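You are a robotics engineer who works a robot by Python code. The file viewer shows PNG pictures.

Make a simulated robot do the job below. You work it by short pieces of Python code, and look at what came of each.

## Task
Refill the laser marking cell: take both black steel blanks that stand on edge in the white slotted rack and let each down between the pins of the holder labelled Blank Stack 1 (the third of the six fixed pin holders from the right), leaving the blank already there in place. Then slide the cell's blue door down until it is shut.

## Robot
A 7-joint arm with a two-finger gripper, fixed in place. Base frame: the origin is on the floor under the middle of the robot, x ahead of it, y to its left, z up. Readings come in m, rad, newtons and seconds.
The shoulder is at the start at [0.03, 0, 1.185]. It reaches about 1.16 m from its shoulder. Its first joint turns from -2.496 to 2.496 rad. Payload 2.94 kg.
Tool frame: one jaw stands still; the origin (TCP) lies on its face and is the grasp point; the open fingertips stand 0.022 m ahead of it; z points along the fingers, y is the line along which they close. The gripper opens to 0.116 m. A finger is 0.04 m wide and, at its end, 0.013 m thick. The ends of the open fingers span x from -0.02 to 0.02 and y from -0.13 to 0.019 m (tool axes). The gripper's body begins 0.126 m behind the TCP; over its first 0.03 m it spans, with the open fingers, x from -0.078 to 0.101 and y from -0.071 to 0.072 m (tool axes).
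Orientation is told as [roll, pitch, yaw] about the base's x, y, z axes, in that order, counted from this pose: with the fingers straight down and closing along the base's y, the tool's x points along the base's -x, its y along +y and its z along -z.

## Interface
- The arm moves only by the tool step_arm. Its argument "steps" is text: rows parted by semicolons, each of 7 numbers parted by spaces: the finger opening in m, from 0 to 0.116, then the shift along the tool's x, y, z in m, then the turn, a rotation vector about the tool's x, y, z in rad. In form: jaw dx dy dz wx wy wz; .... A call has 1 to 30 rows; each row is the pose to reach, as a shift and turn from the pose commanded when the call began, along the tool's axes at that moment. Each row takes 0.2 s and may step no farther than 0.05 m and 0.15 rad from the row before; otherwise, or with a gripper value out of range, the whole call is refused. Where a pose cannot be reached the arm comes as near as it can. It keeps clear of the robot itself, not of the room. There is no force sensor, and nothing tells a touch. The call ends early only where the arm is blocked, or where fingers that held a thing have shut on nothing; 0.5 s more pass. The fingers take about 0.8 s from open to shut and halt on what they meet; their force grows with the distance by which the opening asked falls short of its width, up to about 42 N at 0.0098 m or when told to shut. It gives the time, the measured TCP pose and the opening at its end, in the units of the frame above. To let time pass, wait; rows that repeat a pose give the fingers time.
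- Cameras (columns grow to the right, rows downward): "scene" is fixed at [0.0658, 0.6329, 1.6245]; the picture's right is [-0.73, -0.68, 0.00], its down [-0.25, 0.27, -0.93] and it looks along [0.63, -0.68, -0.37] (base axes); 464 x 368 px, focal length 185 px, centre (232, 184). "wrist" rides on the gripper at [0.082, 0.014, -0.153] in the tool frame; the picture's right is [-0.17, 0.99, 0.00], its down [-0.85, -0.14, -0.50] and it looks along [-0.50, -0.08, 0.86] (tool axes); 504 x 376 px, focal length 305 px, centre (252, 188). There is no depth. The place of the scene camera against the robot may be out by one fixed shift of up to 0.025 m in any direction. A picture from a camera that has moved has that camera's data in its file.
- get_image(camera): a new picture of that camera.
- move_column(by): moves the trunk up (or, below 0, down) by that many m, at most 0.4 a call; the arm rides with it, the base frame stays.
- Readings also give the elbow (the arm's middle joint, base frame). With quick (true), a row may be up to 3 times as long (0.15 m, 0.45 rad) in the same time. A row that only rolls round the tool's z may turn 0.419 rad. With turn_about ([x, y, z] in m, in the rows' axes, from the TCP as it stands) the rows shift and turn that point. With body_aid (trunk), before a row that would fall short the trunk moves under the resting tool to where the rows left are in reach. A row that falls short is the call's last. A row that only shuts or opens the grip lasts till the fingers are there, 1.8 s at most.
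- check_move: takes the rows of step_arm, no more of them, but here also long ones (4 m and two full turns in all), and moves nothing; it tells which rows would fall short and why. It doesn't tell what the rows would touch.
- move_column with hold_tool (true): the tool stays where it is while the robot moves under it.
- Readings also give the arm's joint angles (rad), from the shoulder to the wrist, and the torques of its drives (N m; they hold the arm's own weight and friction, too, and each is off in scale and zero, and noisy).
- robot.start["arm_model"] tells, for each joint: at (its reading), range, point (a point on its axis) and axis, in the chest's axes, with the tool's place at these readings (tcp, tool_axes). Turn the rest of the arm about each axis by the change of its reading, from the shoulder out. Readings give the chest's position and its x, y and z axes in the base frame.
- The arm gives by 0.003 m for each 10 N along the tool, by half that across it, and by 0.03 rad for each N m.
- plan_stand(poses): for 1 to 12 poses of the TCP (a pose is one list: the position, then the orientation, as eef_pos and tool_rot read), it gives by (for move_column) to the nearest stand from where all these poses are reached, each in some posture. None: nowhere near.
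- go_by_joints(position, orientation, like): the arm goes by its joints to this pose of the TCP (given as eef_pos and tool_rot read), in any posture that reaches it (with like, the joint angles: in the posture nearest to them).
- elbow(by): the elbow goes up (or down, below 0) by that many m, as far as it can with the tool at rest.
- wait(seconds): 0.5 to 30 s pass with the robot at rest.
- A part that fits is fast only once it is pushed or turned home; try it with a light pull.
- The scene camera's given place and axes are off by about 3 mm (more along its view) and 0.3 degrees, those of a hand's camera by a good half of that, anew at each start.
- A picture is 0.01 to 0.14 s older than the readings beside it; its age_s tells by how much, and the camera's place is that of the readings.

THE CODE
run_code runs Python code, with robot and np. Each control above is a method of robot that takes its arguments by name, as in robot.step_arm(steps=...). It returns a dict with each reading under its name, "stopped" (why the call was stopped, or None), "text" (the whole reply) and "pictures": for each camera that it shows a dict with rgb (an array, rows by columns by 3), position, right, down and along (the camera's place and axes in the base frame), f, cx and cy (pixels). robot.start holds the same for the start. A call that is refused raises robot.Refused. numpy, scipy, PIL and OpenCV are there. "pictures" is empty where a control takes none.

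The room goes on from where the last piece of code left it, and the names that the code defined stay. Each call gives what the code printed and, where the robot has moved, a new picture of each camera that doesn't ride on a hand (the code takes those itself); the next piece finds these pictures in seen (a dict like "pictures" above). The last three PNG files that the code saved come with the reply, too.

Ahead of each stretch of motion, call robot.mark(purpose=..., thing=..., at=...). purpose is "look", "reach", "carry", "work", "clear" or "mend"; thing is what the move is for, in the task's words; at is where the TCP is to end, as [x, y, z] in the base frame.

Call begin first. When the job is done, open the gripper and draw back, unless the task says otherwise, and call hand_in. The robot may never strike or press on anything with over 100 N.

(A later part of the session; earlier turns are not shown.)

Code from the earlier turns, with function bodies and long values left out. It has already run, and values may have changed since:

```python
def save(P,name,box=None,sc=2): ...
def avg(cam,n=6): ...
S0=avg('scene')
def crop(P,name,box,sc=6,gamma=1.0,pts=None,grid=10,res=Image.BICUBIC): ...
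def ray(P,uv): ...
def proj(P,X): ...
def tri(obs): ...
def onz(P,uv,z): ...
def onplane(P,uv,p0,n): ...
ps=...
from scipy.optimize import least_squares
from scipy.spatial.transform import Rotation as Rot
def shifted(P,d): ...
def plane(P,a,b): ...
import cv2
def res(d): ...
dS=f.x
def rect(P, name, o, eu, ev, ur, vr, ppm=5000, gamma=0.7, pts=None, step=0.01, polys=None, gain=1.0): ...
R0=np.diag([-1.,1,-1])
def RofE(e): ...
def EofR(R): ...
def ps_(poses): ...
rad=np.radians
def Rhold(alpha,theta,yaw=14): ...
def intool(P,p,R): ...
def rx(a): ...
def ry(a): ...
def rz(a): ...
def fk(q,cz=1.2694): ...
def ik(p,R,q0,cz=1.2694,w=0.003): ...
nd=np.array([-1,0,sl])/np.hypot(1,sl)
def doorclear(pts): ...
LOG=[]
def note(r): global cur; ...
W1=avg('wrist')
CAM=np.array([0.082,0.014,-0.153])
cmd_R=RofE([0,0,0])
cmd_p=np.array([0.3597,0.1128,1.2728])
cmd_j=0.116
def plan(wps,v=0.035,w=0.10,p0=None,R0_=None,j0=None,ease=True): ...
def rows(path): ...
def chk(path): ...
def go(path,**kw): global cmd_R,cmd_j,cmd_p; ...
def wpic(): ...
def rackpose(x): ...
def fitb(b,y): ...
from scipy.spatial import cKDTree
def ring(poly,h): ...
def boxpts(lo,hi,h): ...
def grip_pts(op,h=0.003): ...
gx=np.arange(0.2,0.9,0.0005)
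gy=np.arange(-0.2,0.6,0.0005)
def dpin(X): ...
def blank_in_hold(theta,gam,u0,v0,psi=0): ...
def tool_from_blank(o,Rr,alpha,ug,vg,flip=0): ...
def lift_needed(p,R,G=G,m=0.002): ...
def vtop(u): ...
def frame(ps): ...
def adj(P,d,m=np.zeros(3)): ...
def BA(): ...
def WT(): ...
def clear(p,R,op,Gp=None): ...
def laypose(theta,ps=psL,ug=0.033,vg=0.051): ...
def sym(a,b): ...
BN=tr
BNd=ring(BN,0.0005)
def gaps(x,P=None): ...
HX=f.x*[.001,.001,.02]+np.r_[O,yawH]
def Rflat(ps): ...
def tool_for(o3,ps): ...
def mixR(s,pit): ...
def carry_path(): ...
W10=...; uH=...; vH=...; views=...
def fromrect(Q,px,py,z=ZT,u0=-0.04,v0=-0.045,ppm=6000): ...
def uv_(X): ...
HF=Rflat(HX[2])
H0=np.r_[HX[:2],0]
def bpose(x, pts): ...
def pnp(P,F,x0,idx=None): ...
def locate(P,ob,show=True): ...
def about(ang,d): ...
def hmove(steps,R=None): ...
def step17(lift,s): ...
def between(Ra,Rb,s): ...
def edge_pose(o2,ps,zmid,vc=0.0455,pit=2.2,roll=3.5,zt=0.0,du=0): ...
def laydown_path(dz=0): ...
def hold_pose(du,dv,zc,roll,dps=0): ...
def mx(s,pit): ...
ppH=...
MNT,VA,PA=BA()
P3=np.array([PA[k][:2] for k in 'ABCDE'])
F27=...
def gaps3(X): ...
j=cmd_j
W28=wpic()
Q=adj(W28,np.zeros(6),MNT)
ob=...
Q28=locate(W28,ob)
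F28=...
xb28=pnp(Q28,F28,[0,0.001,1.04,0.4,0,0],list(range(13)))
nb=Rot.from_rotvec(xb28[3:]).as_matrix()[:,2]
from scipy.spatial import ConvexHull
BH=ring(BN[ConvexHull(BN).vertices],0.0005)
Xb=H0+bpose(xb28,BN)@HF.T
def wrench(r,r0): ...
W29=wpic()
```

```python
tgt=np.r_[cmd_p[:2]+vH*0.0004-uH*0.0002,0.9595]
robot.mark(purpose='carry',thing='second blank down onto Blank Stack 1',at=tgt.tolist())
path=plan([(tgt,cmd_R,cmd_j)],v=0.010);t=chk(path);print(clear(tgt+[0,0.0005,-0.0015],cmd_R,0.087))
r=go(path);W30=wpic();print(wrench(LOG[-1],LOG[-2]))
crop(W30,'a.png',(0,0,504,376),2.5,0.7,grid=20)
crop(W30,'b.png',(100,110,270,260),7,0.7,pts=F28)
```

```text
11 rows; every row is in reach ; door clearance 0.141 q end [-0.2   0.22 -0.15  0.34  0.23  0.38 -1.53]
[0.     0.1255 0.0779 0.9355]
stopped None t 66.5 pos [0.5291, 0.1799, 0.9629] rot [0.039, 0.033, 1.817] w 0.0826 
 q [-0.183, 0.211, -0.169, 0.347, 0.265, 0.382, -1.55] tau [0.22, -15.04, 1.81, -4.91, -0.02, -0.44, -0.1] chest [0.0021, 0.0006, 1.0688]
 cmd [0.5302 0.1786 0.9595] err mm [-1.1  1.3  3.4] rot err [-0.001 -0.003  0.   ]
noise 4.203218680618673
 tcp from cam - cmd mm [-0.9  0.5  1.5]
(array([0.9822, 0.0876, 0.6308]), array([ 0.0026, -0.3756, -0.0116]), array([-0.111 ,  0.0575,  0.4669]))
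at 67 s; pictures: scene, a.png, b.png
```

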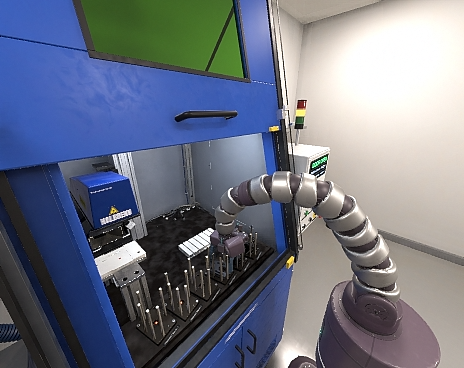

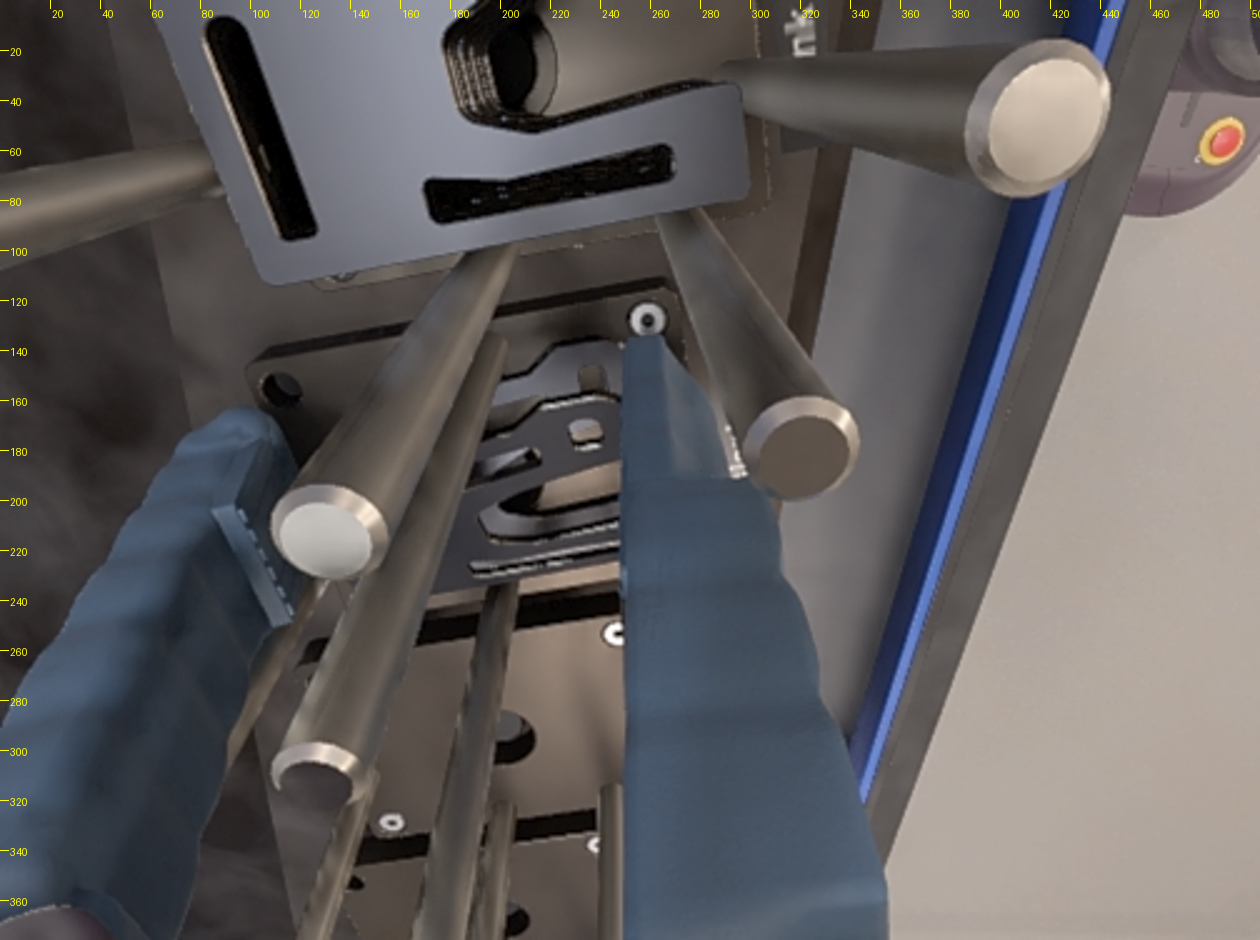

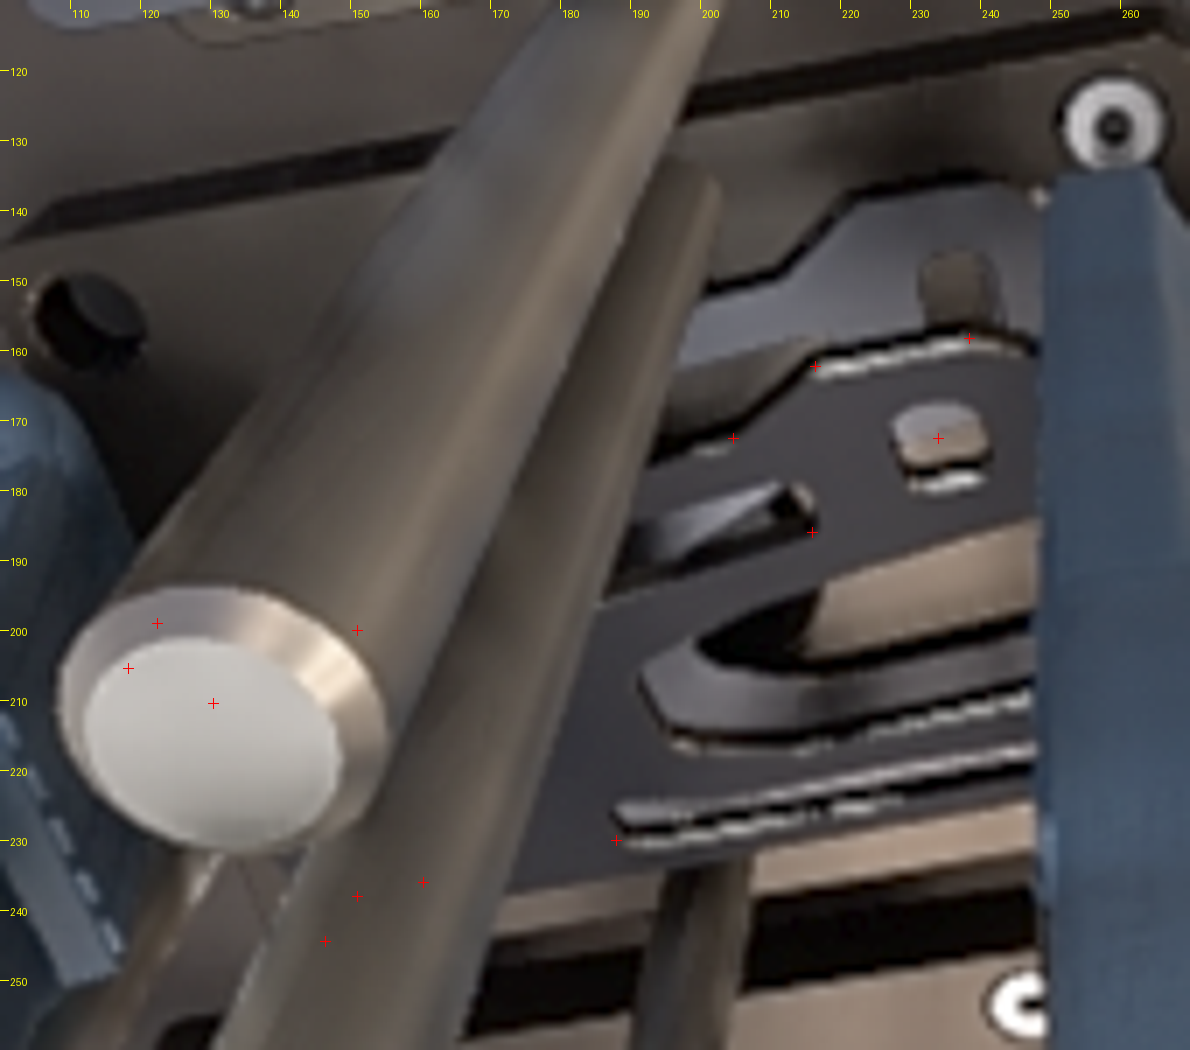

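```python
Q30=locate(W30,dict(s1=(259,127.9),s14=(247.5,253.2),s24=(156.6,328.8),C2=(130.2,216),B2=(321,182.8),A2=(420.4,49.4)))
F30=[(204.8,173.3),(216.3,163),(238.5,158.8),(234.2,173),(216,186),(188,228.5)]
F29=[(147.5,243),(118.5,205.3),(122.7,199),(204.8,173),(216.3,163),(238.5,158.8),(234.2,173),(131,210.3),(151.7,237),(161,235),(151,200),(216,186),(188,228.5)]
xb30=pnp(Q30,F29,[0,0.001,0.94,0.4,0,0],list(range(13)));print(xb30,np.degrees(xb30[3:]),gaps3(bpose(xb30,BH)))
Xt=(H0+bpose(xb30,BH)@HF.T-Q30['tcp'])@W30['R'];b30=Q30['tcp']-cmd_p
PINS=np.concatenate([P3+[0,0.1016*i] for i in (0,-1,1,-2,2,3)]);DM=cKDTree(PINS).query(np.stack(np.meshgrid(gx,gy,indexing='ij'),-1))[0]
def rolled(a): return Rot.from_rotvec(np.r_[uH,0]*rad(a)).as_matrix()@cmd_R
for a in (0,3,5):
  for dv in (0,0.001):
    p=Q30['tcp']+HF@np.array([0,dv,-0.002]);R=rolled(a);X=p+Xt@R.T
    print(a,dv,clear(p,R,0.087)[[0,3]],clear(p,R,0.1)[0].round(4),gaps3(uv_(X)),X[:,2].min().round(4))
```

```text
cam corr [ 0.7  0.5 -1.8  0.9  0.   0.4] res [ 0.4 -0.9  0.8  1.6 -0.2  1.5  0.4 -0.1  1.  -0.8 -1.8 -0.3] 
 tcp uv [0.0043 0.0448] 0.9593 cmd uv [0.0043 0.0458] 0.9595
rms 0.5119188824591846
[-0.0008  0.0007  0.9413  0.3709  0.0059 -0.0216] [21.252   0.3357 -1.2378] [0.0015 0.0023 0.0023 0.002  0.0029]
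0 0 [0.     0.9348] 0.0 [0.0015 0.0023 0.0022 0.002  0.0029] 0.9384
0 0.001 [0.0006 0.9348] 0.0 [0.0014 0.0033 0.0032 0.0021 0.002 ] 0.9384
3 0 [0.0017 0.935 ] 0.0017 [0.0015 0.0014 0.0013 0.002  0.0028] 0.9408
3 0.001 [0.0026 0.935 ] 0.0027 [0.0015 0.0024 0.0023 0.002  0.0018] 0.9408
5 0 [0.0026 0.9344] 0.0024 [0.0015 0.0009 0.0008 0.002  0.0027] 0.9424
5 0.001 [0.0034 0.9344] 0.0035 [0.0015 0.0019 0.0018 0.002  0.0017] 0.9424
at 67 s; pictures: none, as the robot has not moved
```

```python
R3=rolled(3);p=cmd_p+HF@np.array([0,0.0008,-0.0038])
path=[((cmd_p+p)/2,rolled(2),j),(p,R3,j),(p,R3,j),(p+HF@np.array([-0.001,0,0]),R3,0.090),(p+HF@np.array([-0.004,0.002,0.002]),R3,0.097)]
r=go(path);W31=wpic();print(wrench(LOG[-1],LOG[-2]))
crop(W31,'a.png',(0,0,504,376),2.5,0.7,grid=20)
crop(W31,'b.png',(100,110,270,260),7,0.7)
```

```text
stopped None t 68.0 pos [0.5273, 0.1753, 0.9585] rot [0.044, -0.019, 1.817] w 0.0967 
 q [-0.185, 0.211, -0.134, 0.356, 0.265, 0.375, -1.599] tau [0.89, -13.87, 1.77, -2.57, 0.01, -0.04, -0.07] chest [0.0021, 0.0005, 1.0688]
 cmd [0.527  0.1749 0.9577] err mm [0.3 0.4 0.8] rot err [-0.003  0.001  0.   ]
noise 1.51957909591921
 tcp from cam - cmd mm [-0.3 -0.5 -1.1]
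(array([ 1.4608, -0.9646,  0.9891]), array([-0.301 , -0.356 ,  0.0515]), array([ 0.4364, -0.3999,  0.8639]))
at 68 s; pictures: scene, a.png, b.png
```

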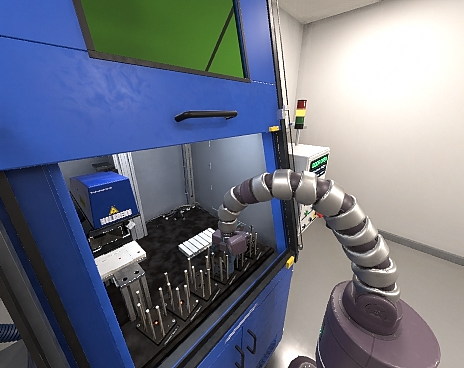

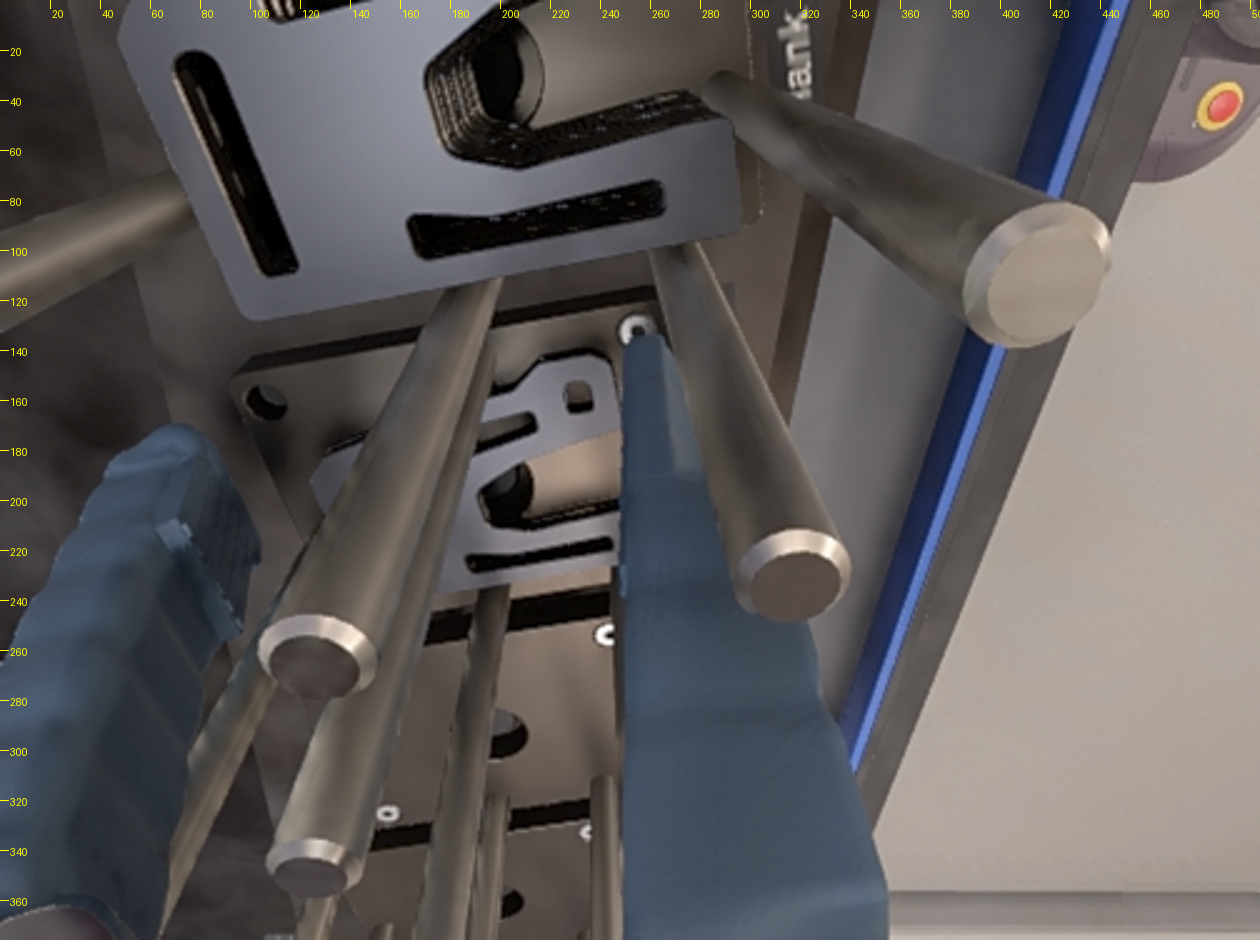

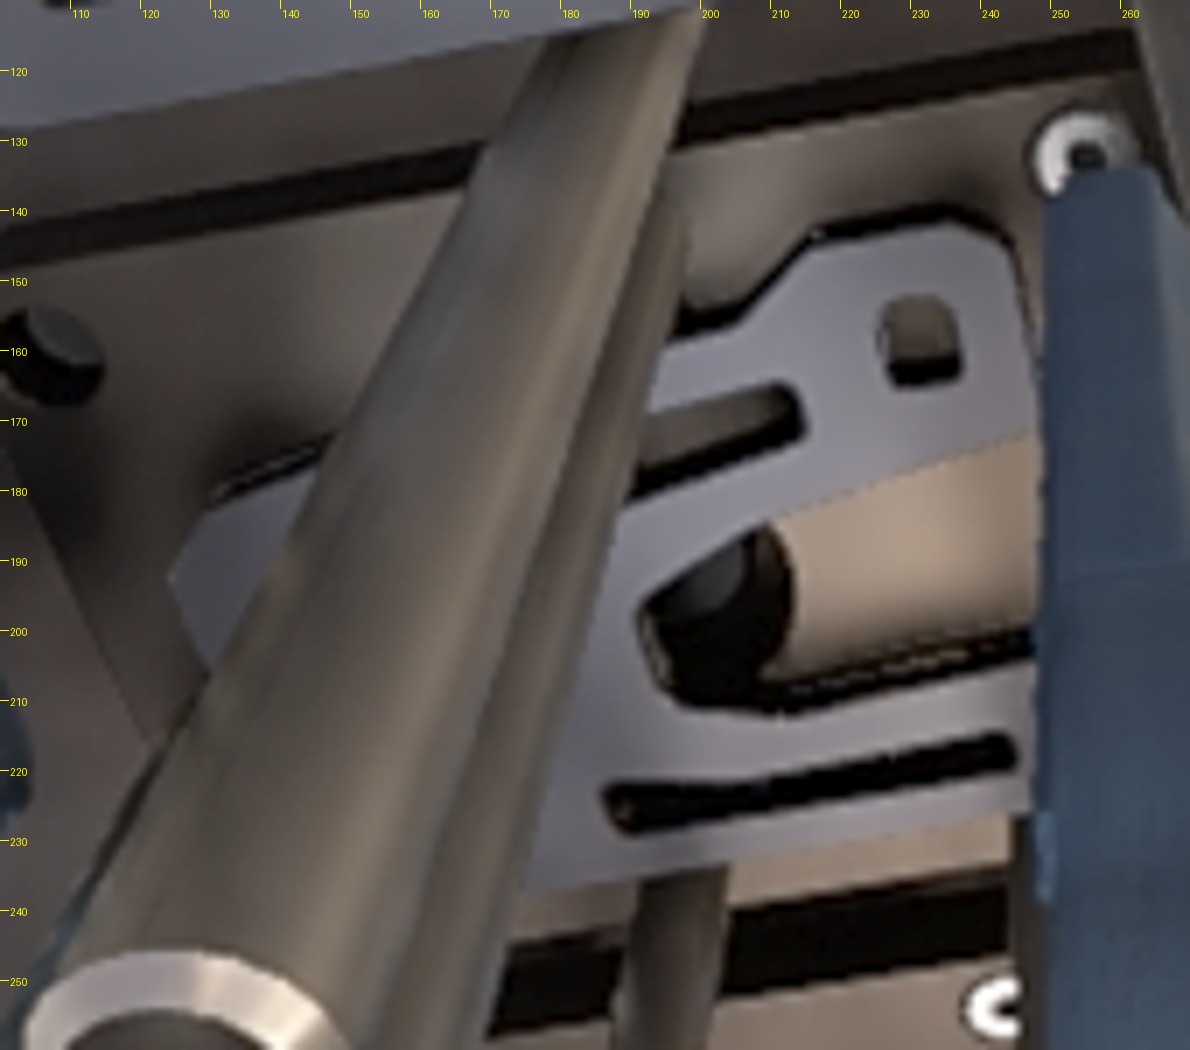

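```python
Q31=locate(W31,dict(s1=(255,132.7),s14=(243.8,253.9),s24=(155,325.2),C2=(126,267),E=(124.8,350.4),B2=(318,234.8),A2=(418.6,113.6)))
rect(Q31,'a.png',np.r_[HX[:2],0.9355],np.r_[uH,0],np.r_[vH,0],(-0.025,0.11),(-0.025,0.085),ppm=8000,polys=[BN],pts=ppH+[(0.0127,0.0538)])
dD=np.array([-np.sin(rad(12.5)),0,-np.cos(rad(12.5))]);bar=np.array([0.502,0.25,1.614])
def Rdoor(phi,top): return ry(rad(-phi))@rz(-np.pi/2 if top else np.pi/2)@R0
for top in (0,1):
  for phi in (30,40,50,60,70):
    q=np.array([-0.3,0.05,-0.1,0.2,0.2,0.5,1.6 if top else -1.5]);o=[]
    for s in np.linspace(0,0.66,12):
        q,e=ik(bar+dD*s,Rdoor(phi,top),q,1.0688);o.append(np.r_[q,e])
    o=np.array(o);print(top,phi,'maxerr',o[:,7].max().round(4),o[0,:7].round(2),o[6,:7].round(2),o[-1,:7].round(2),o[:,7].round(3))
    print('    ',ps_([[*(bar+dD*s),*EofR(Rdoor(phi,top))] for s in np.linspace(0,0.66,6)]))
```

```text
cam corr [ 1.4  1.3 -0.1  1.5 -0.2 -0.1] res [ 0.1 -0.3  0.6  1.8 -1.   2.7  0.7 -1.  -0.5 -0.4  0.5 -1.1 -0.7  0.4] 
 tcp uv [0.0015 0.0481] 0.9565 cmd uv [0.0003 0.0486] 0.9577
0 30 maxerr 0.1112 [-0.82  0.13  0.   -0.   -0.53  0.68 -1.21] [-0.8  -0.01 -0.03  0.39 -0.33  0.42 -0.72] [-1.    0.05 -0.22  0.64 -0.14  0.06 -0.31] [0.111 0.074 0.037 0.002 0.    0.    0.    0.    0.    0.    0.    0.   ]
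     by: None
0 40 maxerr 0.0743 [-0.83  0.14 -0.02 -0.03 -0.61  0.68 -1.24] [-0.92 -0.04 -0.03  0.45 -0.55  0.36 -0.48] [-1.14  0.07 -0.03  0.65 -1.42  0.19  0.92] [0.074 0.037 0.    0.    0.    0.    0.    0.    0.    0.    0.    0.017]
     by: None
0 50 maxerr 0.0385 [-0.77  0.16 -0.05 -0.06 -0.62  0.68 -1.26] [-0.91 -0.06 -0.2   0.5  -0.39  0.27 -0.43] [-1.29  0.1  -0.02  0.65 -1.5   0.27  1.17] [0.038 0.    0.    0.    0.    0.    0.    0.    0.    0.002 0.02  0.034]
     by: None
0 60 maxerr 0.0418 [-0.74  0.17 -0.08 -0.06 -0.65  0.66 -1.24] [-1.   -0.07 -0.35  0.55 -0.32  0.2  -0.3 ] [-1.44  0.16 -0.02  0.65 -1.51  0.33  1.42] [0.004 0.    0.    0.    0.    0.    0.    0.    0.002 0.021 0.035 0.042]
     by: None
0 70 maxerr 0.0427 [-0.13  0.01 -0.25  0.13  0.04  0.47 -1.07] [-1.15 -0.06 -0.63  0.6   0.3   0.14 -0.56] [-1.55  0.23 -0.03  0.65 -1.5   0.4   1.67] [0.    0.    0.    0.    0.    0.    0.    0.004 0.021 0.036 0.043 0.04 ]
     by: None
1 30 maxerr 0.1112 [-0.82  0.13  0.   -0.   -0.53  0.68  1.93] [-0.8  -0.01 -0.03  0.39 -0.33  0.42  2.43] [-1.    0.05 -0.22  0.64 -0.14  0.06  2.83] [0.111 0.074 0.037 0.002 0.    0.    0.    0.    0.    0.    0.    0.   ]
     by: None
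1 40 maxerr 0.0743 [-0.83  0.14 -0.02 -0.03 -0.61  0.68  1.9 ] [-0.92 -0.04 -0.03  0.45 -0.55  0.36  2.66] [-1.16  0.08 -0.34  0.65 -0.04  0.06  3.  ] [0.074 0.037 0.    0.    0.    0.    0.    0.    0.    0.    0.    0.02 ]
     by: None
1 50 maxerr 0.0385 [-0.77  0.16 -0.05 -0.06 -0.63  0.68  1.88] [-0.91 -0.06 -0.2   0.5  -0.39  0.27  2.71] [-1.3   0.12 -0.48  0.65  0.28  0.07  3.  ] [0.038 0.    0.    0.    0.    0.    0.    0.    0.    0.003 0.024 0.038]
     by: None
1 60 maxerr 0.0506 [-0.74  0.17 -0.08 -0.06 -0.65  0.66  1.9 ] [-1.   -0.07 -0.35  0.55 -0.32  0.2   2.84] [-1.41  0.18 -0.63  0.65  0.59  0.1   3.  ] [0.004 0.    0.    0.    0.    0.    0.    0.    0.005 0.027 0.042 0.051]
     by: None
1 70 maxerr 0.0812 [-0.12  0.01 -0.25  0.13  0.05  0.47  2.07] [-1.15 -0.06 -0.63  0.6   0.3   0.14  2.58] [-1.4   0.17 -0.63  0.65  0.54  0.1   3.  ] [0.    0.    0.    0.    0.    0.    0.    0.006 0.029 0.049 0.067 0.081]
     by: None
at 68 s; pictures: scene, a.png
```

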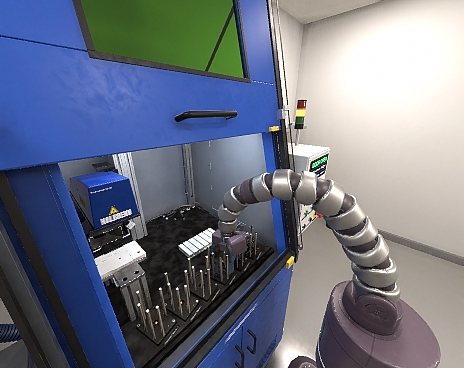

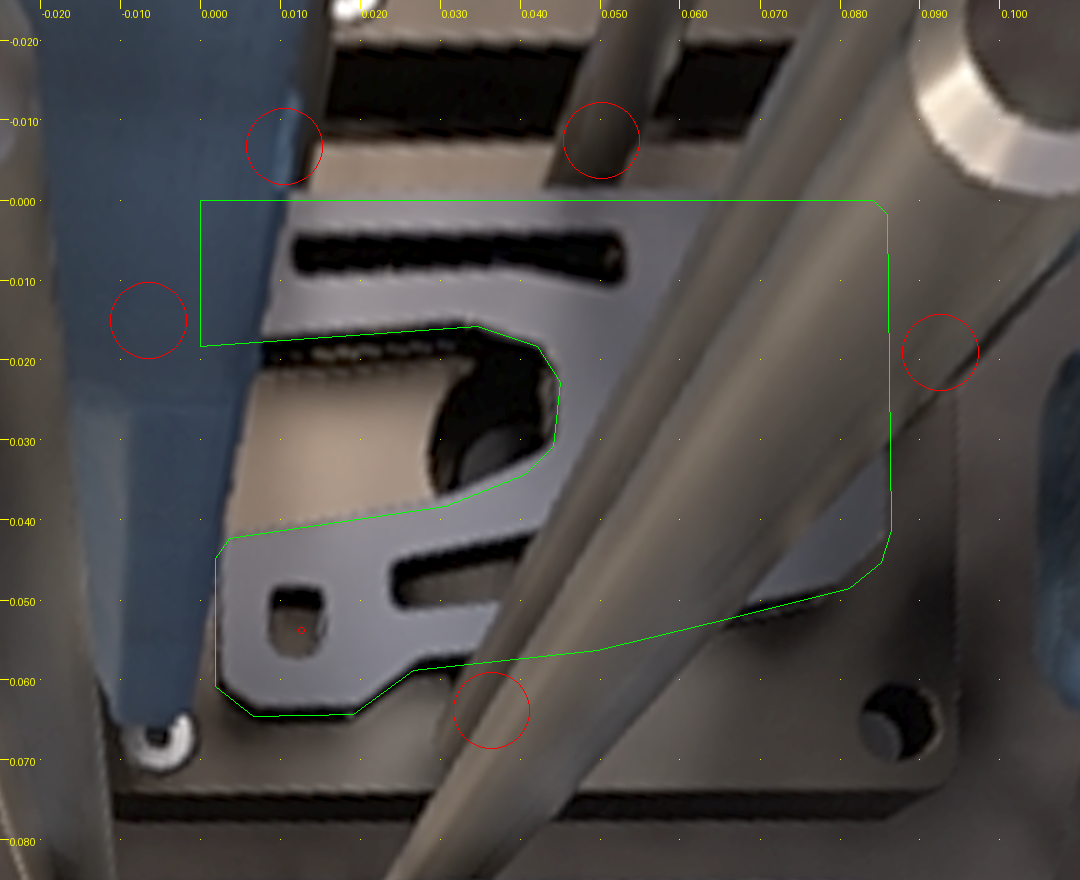

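```python
bar=np.array([0.502,0.26,1.614]);Rs=cmd_R.copy()
def dclear(X,s=0):
    b=bar+dD*s;db=np.hypot(X[:,0]-b[0],X[:,2]-b[2]).min()-0.009
    a=(X-b)@(-nd);h=(X-b)@dD     # a: toward door, h: down the slide
    dd=np.hypot(np.maximum(np.maximum(0.043-a,a-0.08),0),np.maximum(h-0.07,0)).min()
    return np.array([db,dd])
pathA=plan([(cmd_p+np.r_[vH*0.002,0.03],Rs,0.097),(cmd_p+np.r_[vH*0.003-uH*0.003,0.135],ry(rad(-4))@Rs,0.097)],v=[0.018,0.03])
pathB=plan([((0.465,0.195,1.15),Rdoor(17,0)@rz(-0.15),0.08),((0.41,0.24,1.33),Rdoor(36,0),0.06),((0.40,0.26,1.55),Rdoor(60,0),0.05),((0.432,0.26,1.618),Rdoor(68,0),0.05)],v=0.04,w=0.12,p0=pathA[-1][0],R0_=pathA[-1][1],j0=0.097)
t=chk(pathA+pathB)
for p,R,jj in pathA+pathB:
    Gj=grip_pts(jj);print(p,clear(p,R,0,Gj)[0].round(4),dclear(Gj@R.T+p))
```

```text
23 rows; every row is in reach ; door clearance 0.063 q end [-0.07 -0.03 -0.27  0.11  0.17  0.52 -1.07]
[0.5272 0.1744 0.9642] 0.0062 [0.3386 0.2648]
[0.5275 0.1733 0.9798] 0.0071 [0.3231 0.2492]
[0.5275 0.1727 0.9988] 0.0076 [0.3041 0.2302]
[0.5271 0.1721 1.0213] 0.0082 [0.2822 0.2075]
[0.5264 0.1716 1.0473] 0.0092 [0.2569 0.181 ]
[0.5254 0.1714 1.0767] 0.0122 [0.2281 0.151 ]
[0.5248 0.1713 1.0927] 0.0171 [0.2123 0.1346]
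[0.5106 0.1762 1.1026] 0.0211 [0.2009 0.1253]
[0.4844 0.1858 1.125 ] 0.0473 [0.1775 0.1195]
[0.4645 0.1953 1.151 ] 0.0783 [0.1698 0.1335]
[0.449  0.2053 1.1818] 0.1123 [0.1698 0.155 ]
[0.4351 0.2156 1.2172] 0.1501 [0.1761 0.173 ]
[0.4234 0.2255 1.2555] 0.1892 [0.1869 0.1596]
[0.4147 0.2341 1.2947] 0.2283 [0.1755 0.1538]
[0.4097 0.2404 1.3331] 0.2657 [0.1603 0.1445]
[0.4068 0.2456 1.3715] 0.3027 [0.1487 0.1267]
[0.4044 0.2504 1.4109] 0.3412 [0.1322 0.1052]
[0.4024 0.2546 1.4506] 0.3804 [0.1092 0.0835]
[0.4009 0.2578 1.49  ] 0.4191 [0.0831 0.0731]
[0.4001 0.2597 1.5285] 0.457 [0.0574 0.0826]
[0.4024 0.26   1.5654] 0.4932 [0.0423 0.0923]
[0.4208 0.26   1.6007] 0.5258 [0.039  0.0861]
[0.432 0.26  1.618] 0.542 [0.0408 0.081 ]
at 68 s; pictures: scene
```

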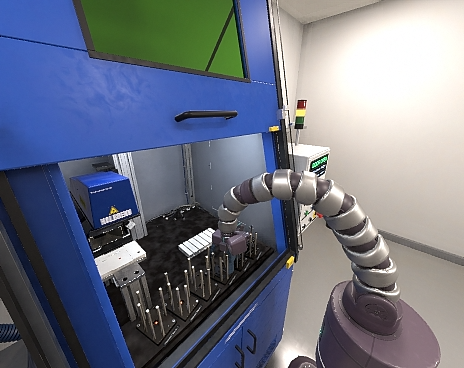

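```python
robot.mark(purpose='clear',thing='second blank in Blank Stack 1',at=pathA[-1][0].tolist())
r=go(pathA)
if not r['stopped']:
    W32=wpic();crop(W32,'a.png',(100,40,300,220),6,0.7)
    robot.mark(purpose='reach',thing="handle of the cell's blue door",at=bar.tolist())
    r=go(pathB);W33=wpic();S33=shifted(avg('scene'),dS)
    bp=np.array([bar+[0,y,0] for y in (-0.09,-0.045,0,0.045,0.09)])
    crop(W33,'b.png',(0,0,504,376),2.5,0.8,grid=20,pts=proj(W33,bp))
    crop(S33,'c.png',(150,60,330,180),7,0.8,pts=proj(S33,np.array([cmd_p,cmd_p+cmd_R@[0,0.006,0.022]])))
```

```text
stopped None t 69.8 pos [0.5271, 0.171, 1.0925] rot [-0.02, -0.002, 1.819] w 0.0967 
 q [-0.176, 0.155, -0.12, 0.305, 0.218, 0.473, -1.564] tau [1.06, -13.62, 1.98, -4.48, 0.01, -0.31, -0.05] chest [0.0019, 0.0004, 1.0688]
 cmd [0.5248 0.1713 1.0927] err mm [ 2.3 -0.3 -0.2] rot err [-0.003  0.005  0.001]
noise 1.477150148964256
 tcp from cam - cmd mm [ 0.8  0.7 -2. ]
stopped None t 73.4 pos [0.4287, 0.2599, 1.617] rot [-1.179, 0.006, 1.571] w 0.0509 
 q [-0.005, -0.038, -0.269, 0.11, 0.244, 0.525, -1.091] tau [-0.13, -1.65, 6.14, -7.23, -0.99, -0.27, -0.05] chest [-0.0003, 0.0001, 1.0674]
 cmd [0.432 0.26  1.618] err mm [-3.3 -0.1 -1. ] rot err [-0.006  0.008  0.   ]
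noise 4.459252917840635
 tcp from cam - cmd mm [-2.8 -2.3 -2. ]
noise 1.147124797533243
at 73 s; pictures: scene, a.png, b.png, c.png
```

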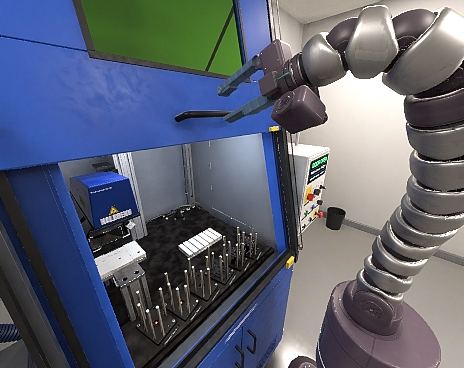

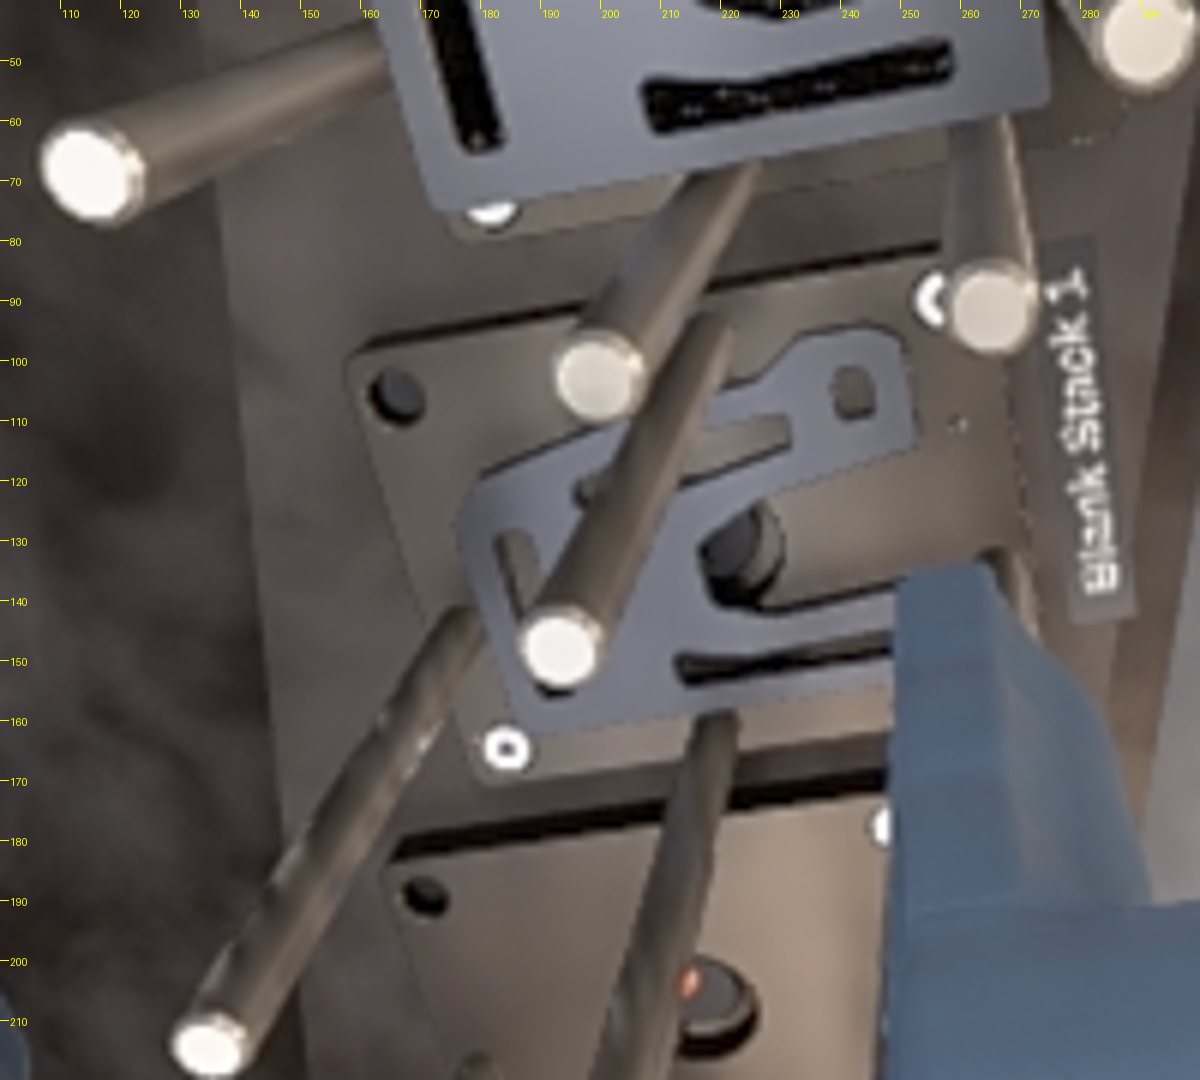

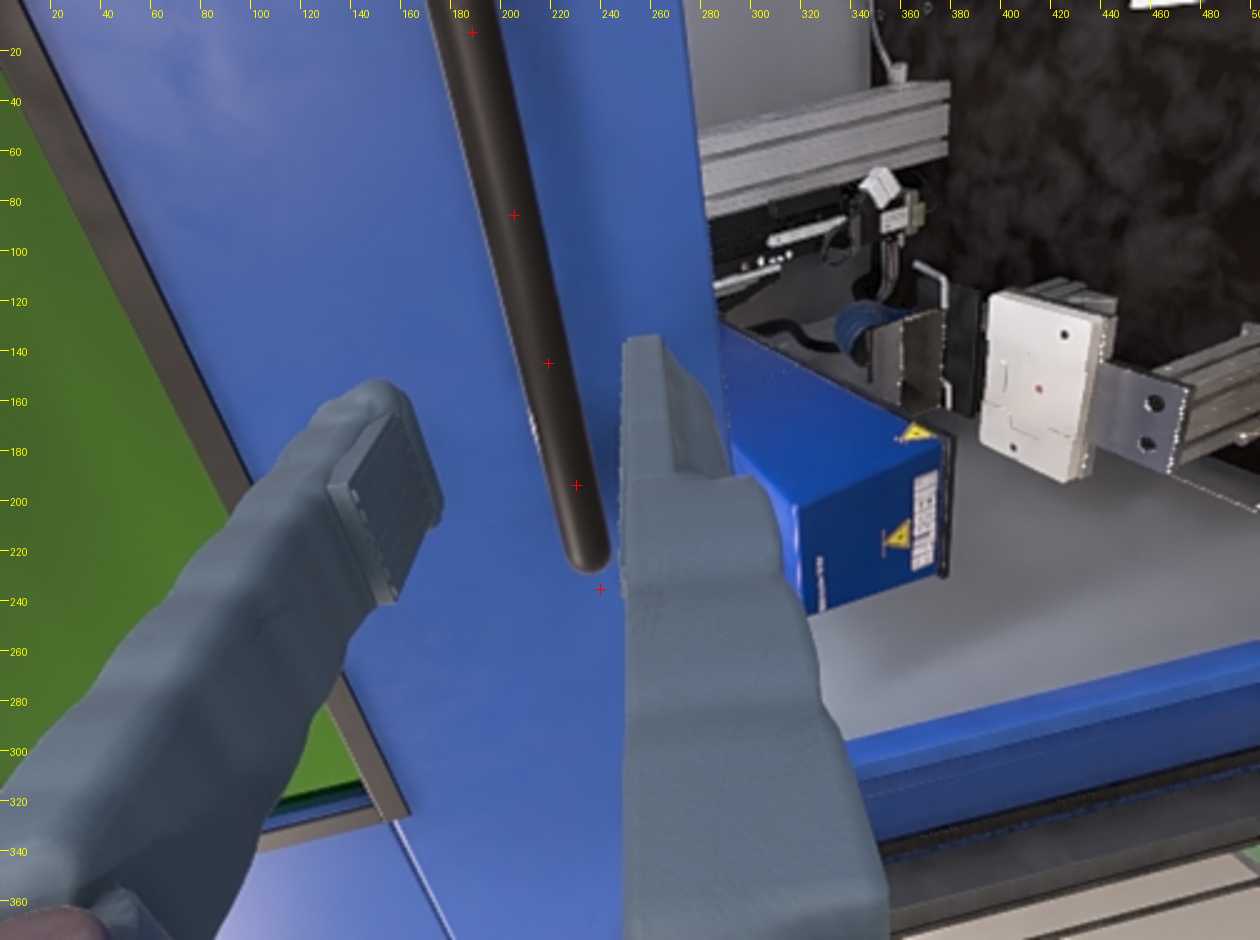

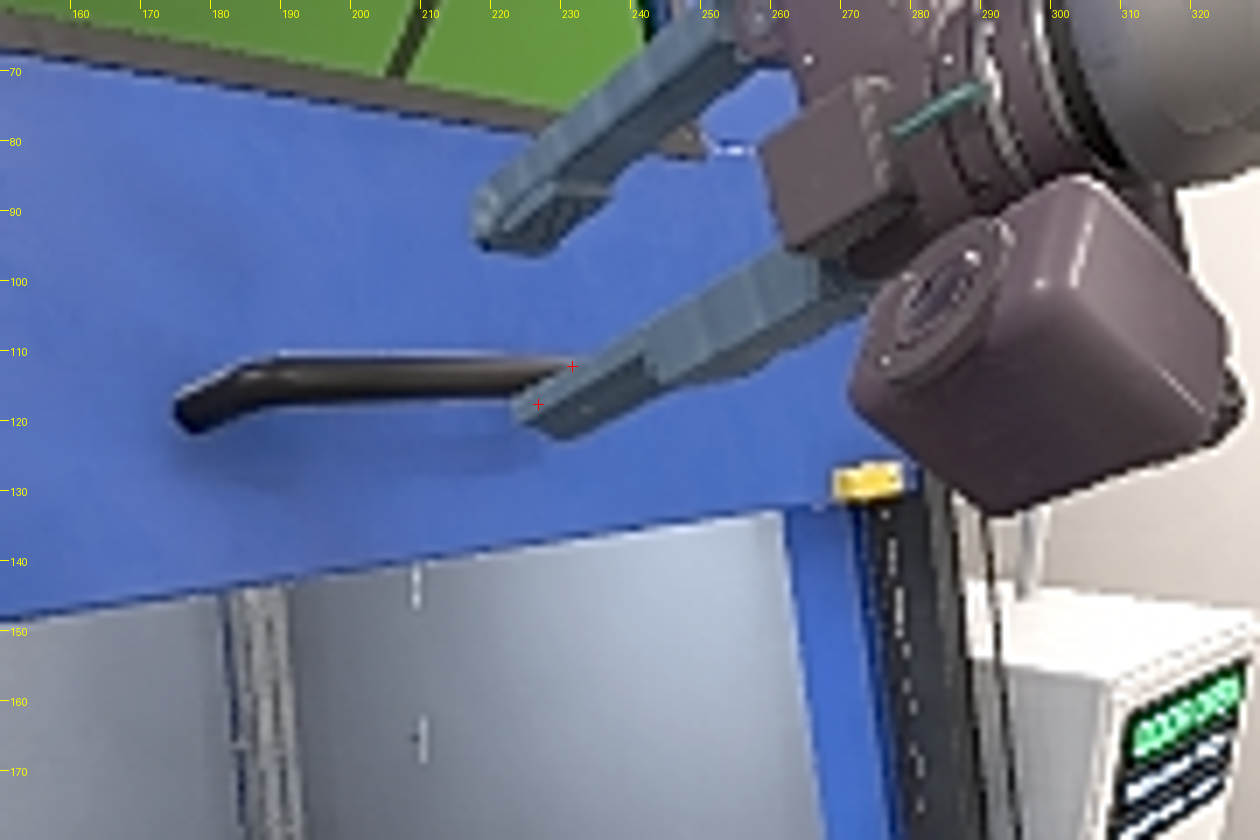

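```python
sob={k:ps[k] for k in ['A','B','C','D','E','A4','B4','C4','D4']};sob['s1']=ps['screw']
Q33=adj(W33,np.zeros(6),MNT);t33=W33['position']-W33['R']@CAM
red=tri([(VA[0],(473,231.5)),(Q33,(415.7,155.7))]);print(red)
ext=[(red[0],(119.9,258.4)),(t33+W33['R']@[0,0.006,0.022],(227.5,119.8)),(np.array([0.3598,0.119,1.4505]),(278.5,168.5))]
def rs(d):
    Q=adj(S0,d);return np.r_[np.concatenate([proj(Q,PA[k])-uv for k,uv in sob.items()]+[proj(Q,X)-uv for X,uv in ext])/0.4,d[:3]/0.02,d[3:]/0.005]
f=least_squares(rs,np.r_[dS,0,0,0],x_scale=0.001);dS6=f.x;print(dS6,f.fun.round(1));SC=adj(S0,dS6)
print('bar corner',tri([(Q33,(235,221)),(SC,(187.5,114.3))]))
o,n=plane(Q33,(184,0),(233,210));print('bar',[onplane(SC,uv,o,n) for uv in((192,114),(210,113.8),(230,113.5))])
o,n=plane(Q33,(273,0),(291.5,180));print('door edge',[onplane(SC,uv,o,n) for uv in((150,148.5),(255,133.7))])
print('window corner',tri([(Q33,(164,326)),(SC,(90.3,57.2))]))
def slope(P,a,b):
    o,n=plane(P,a,b);return np.degrees(np.arctan(-n[2]/n[0]))
def edgefit(P,a,b,w=3):
    g=P['rgb'].astype(np.float32);a=np.array(a,float);b=np.array(b,float);d=(b-a)/np.linalg.norm(b-a);n=np.array([-d[1],d[0]]);pts=[]
    for t in np.linspace(0,1,60):
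        s=np.linspace(-w,w,25);X=(a+(b-a)*t+s[:,None]*n-0.5).astype(np.float32)
        v=cv2.remap(g,X[None,:,0],X[None,:,1],cv2.INTER_CUBIC)[0];gr=np.linalg.norm(np.gradient(v,axis=0),axis=1);pts.append((t,s[gr.argmax()]))
    pts=np.array(pts);c=least_squares(lambda c:c[0]+c[1]*pts[:,0]-pts[:,1],[0,0],loss='cauchy',f_scale=0.3).x
    return a+n*c[0],b+n*(c[0]+c[1])
for nm,P,a,b in(('left jamb',SC,(60,168),(132,362)),('right jamb',SC,(262,137),(276.5,246)),('left seal',SC,(7,175),(88,362)),('w0 jamb',VA[0],(149,139),(66,372)),('w1 jamb',VA[1],(127,150),(56,310))):
    print(nm,slope(P,*edgefit(P,a,b)))
print('sill corner',tri([(VA[0],(122.3,87.5)),(VA[1],(80.8,112.4)),(SC,(293.5,253.5))]),tri([(VA[0],(124.5,98.5)),(VA[1],(85,126.5)),(SC,(290,251))]))
print('dia',26/304.8*((bar+[0,-0.09,0]-Q33['position'])@Q33['along']))
```

```text
(array([0.737 , 0.5075, 1.1322]), [array([-0.1,  0.4]), array([0.4, 0.2])])
[ 0.0312  0.0039  0.0057  0.0171  0.0083 -0.0255] [-1.3 -0.4 -0.5  1.6 -1.9  2.1 -2.1 -0.7 -1.8 -0.6  0.1  2.2  0.1  3.5 -1.5  4.1 -2.1  2.4 -1.1 -0.7 10.7 -6.2  0.3 -3.5 -0.8 -1.5  1.6  0.2  0.3
  3.4  1.7 -5.1]
bar corner (array([0.5096, 0.3384, 1.6135]), [array([ 0.2, -0. ]), array([-0. , -0.1])])
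bar [array([0.5066, 0.3266, 1.6138]), array([0.5144, 0.2581, 1.6122]), array([0.524 , 0.1629, 1.6103])]
door edge [array([0.5383, 0.4351, 1.5388]), array([ 0.5644, -0.0412,  1.523 ])]
window corner (array([0.5764, 0.5011, 1.7197]), [array([ 0.6, -0.3]), array([-0.1, -0.5])])
left jamb -1.5545072194591445
right jamb 13.121353683849092
left seal 31.80502401448693
w0 jamb 13.42575757634302
w1 jamb 13.518445939566945
sill corner (array([ 0.3874, -0.2201,  0.8473]), [array([-1.4,  0.2]), array([ 1.8, -1.7]), array([-0.4, -0.4])]) (array([ 0.4132, -0.2243,  0.8482]), [array([-1.5, -0. ]), array([ 1.2, -2.4]), array([-0.7, -0.5])])
dia 0.016357867421045506
at 73 s; pictures: none, as the robot has not moved
```

```python
ext=ext[1:]+[(PA['rFL'],(189,255.5)),(PA['rFR'],(222,235)),(PA['rackBR'],(209.5,227.5))]
f=least_squares(rs,np.r_[dS,0,0,0],x_scale=0.001,loss='soft_l1');dS6=f.x;print(dS6,f.fun.round(1));SC=adj(S0,dS6)
print('bar corner',tri([(Q33,(235,221)),(SC,(187.5,114.3))]))
o,n=plane(Q33,(184,0),(233,210));print('bar',[onplane(SC,uv,o,n) for uv in((192,114),(210,113.8),(230,113.5))])
o,n=plane(Q33,(273,0),(291.5,180));print('door edge',[onplane(SC,uv,o,n) for uv in((150,148.5),(255,133.7))])
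print('window corner',tri([(Q33,(164,326)),(SC,(90.3,57.2))]))
for nm,P,a,b in(('left jamb',SC,(60,168),(132,362)),('right jamb',SC,(262,137),(276.5,246)),('w0 jamb',VA[0],(149,139),(66,372)),('w1 jamb',VA[1],(127,150),(56,310)),('w0 seal',VA[0],(130,104),(70,228))):
    print(nm,slope(P,*edgefit(P,a,b)))
print('sill corner',tri([(VA[0],(122.3,87.5)),(VA[1],(80.8,112.4))]),tri([(VA[0],(124.5,98.5)),(VA[1],(85,126.5))]))
def yline(L):
    A=[];b=[]
    for P,a,c in L:
        a,c=edgefit(P,a,c,2.5)
        for uv in(a,c):
            o,d=ray(P,uv);n=np.array([d[2],-d[0]]);n/=np.linalg.norm(n);A.append(n);b.append(n@o[[0,2]])
    x=np.linalg.lstsq(np.array(A),np.array(b),rcond=None)[0];return x,(np.array(A)@x-b).round(4)
crop(W1,'a.png',(60,70,260,170),6,0.6);crop(W10,'b.png',(280,0,400,260),4,0.6)
crop(S0,'c.png',(180,240,300,368),8,0.6)
```

```text
[ 0.0116  0.0056  0.0013  0.0036 -0.0001  0.001 ] [-0.5 -0.8  0.3  0.7 -0.5  1.   0.  -1.6 -0.  -0.4  0.3 -0.3  0.3  0.4 -0.5  0.8 -0.2 -0.4 -0.1  0.   1.  -0.5 -1.6  0.3  2.  -0.1 -1.1  0.   0.7
  0.6  0.6  0.3  0.1  0.7 -0.   0.2]
bar corner (array([0.5126, 0.3406, 1.6146]), [array([-1.5,  0.7]), array([0.2, 0.6])])
bar [array([0.4913, 0.342 , 1.6171]), array([0.4936, 0.2805, 1.6166]), array([0.4956, 0.1984, 1.6163])]
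door edge [array([0.5404, 0.4406, 1.5378]), array([0.5366, 0.0086, 1.5368])]
window corner (array([0.5845, 0.5106, 1.7237]), [array([-1. ,  0.7]), array([0.2, 0.9])])
left jamb 12.245277987525052
right jamb 13.381007702636465
w0 jamb 13.42575757634302
w1 jamb 13.518445939566945
w0 seal 13.50719193243225
sill corner (array([ 0.3802, -0.1938,  0.8984]), [array([-0. , -0.1]), array([0.1, 0.1])]) (array([ 0.4055, -0.1987,  0.8969]), [array([0.1, 0. ]), array([-0.1, -0.1])])
at 73 s; pictures: a.png, b.png, c.png
```

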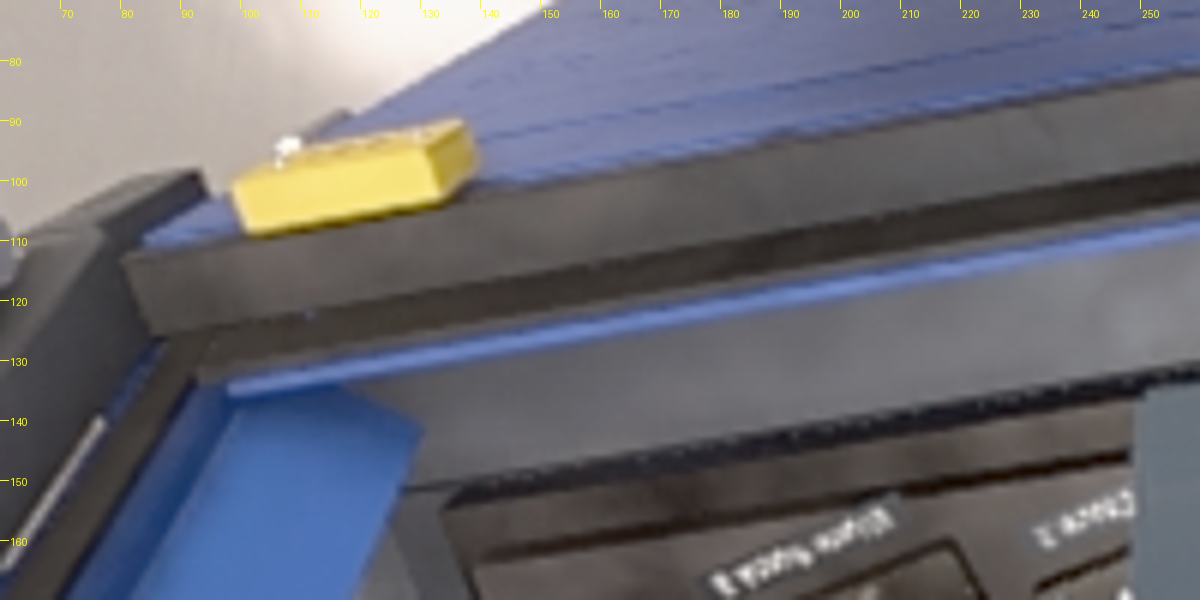

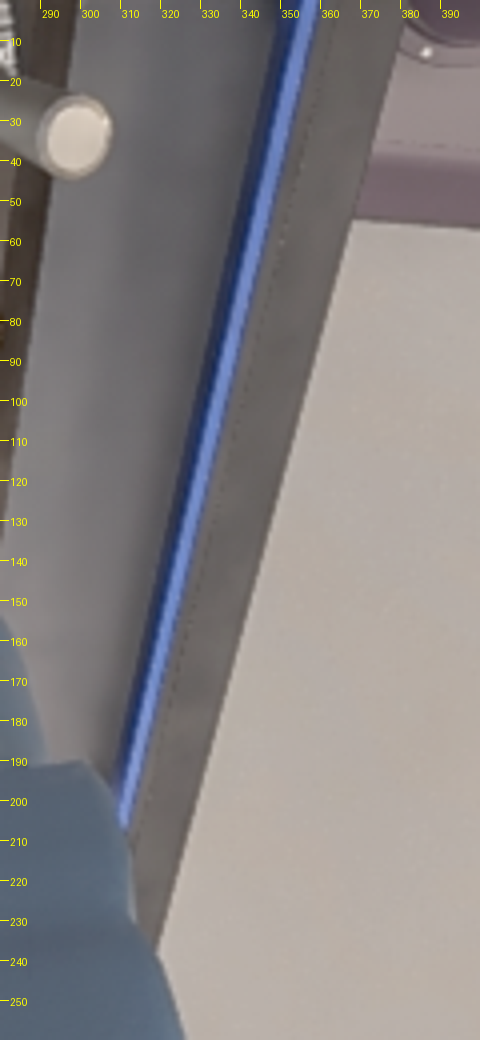

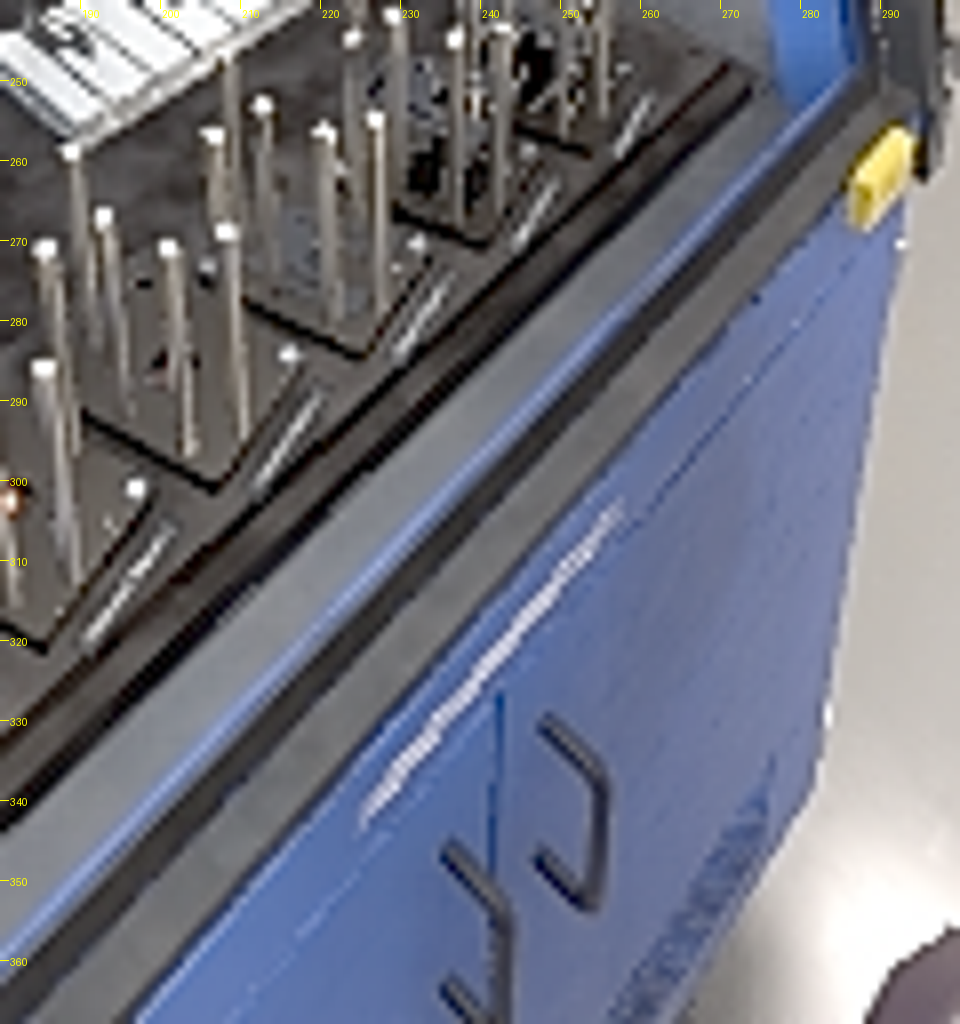

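```python
dD=np.array([-np.sin(rad(13.5)),0,-np.cos(rad(13.5))]);nd=np.array([dD[2],0,-dD[0]])
o,n=plane(Q33,(184,0),(233,210));bar=np.array([0.504,0.26,0]);bar[2]=o[2]-(n[:2]@(bar-o)[:2])/n[2];print(bar)
bD=np.array([-0.003,-0.001,-0.0015])
pg_=bar-cmd_R@[0,-0.0135,-0.004]-bD
path=plan([(pg_,cmd_R,0.036)],v=0.018);t=chk(path)
if 'every row' in t:
    r=go(path);W34=wpic();Q34=adj(W34,np.zeros(6),MNT)
    bp=np.array([bar+[0,y,0] for y in (-0.09,-0.045,0,0.045,0.09)])
    crop(W34,'b.png',(0,0,504,376),2.5,0.8,grid=20,pts=proj(Q34,bp))
```

```text
[0.504  0.26   1.6144]
6 rows; every row is in reach ; door clearance 0.011 q end [ 0.04  0.01 -0.28  0.09  0.21  0.49 -1.07]
stopped None t 75.3 pos [0.5037, 0.2619, 1.603] rot [-1.182, 0.0, 1.574] w 0.0349 
 q [0.023, 0.009, -0.274, 0.098, 0.206, 0.492, -1.077] tau [0.15, -4.43, 6.2, -3.66, -1.05, -1.34, -0.11] chest [-0.0001, 0.0001, 1.0674]
 cmd [0.5057 0.261  1.6019] err mm [-2.   0.9  1.1] rot err [-0.     0.005  0.003]
noise 3.0977990313979133
 tcp from cam - cmd mm [-0.8  0.9 -0.3]
at 75 s; pictures: scene, b.png
```

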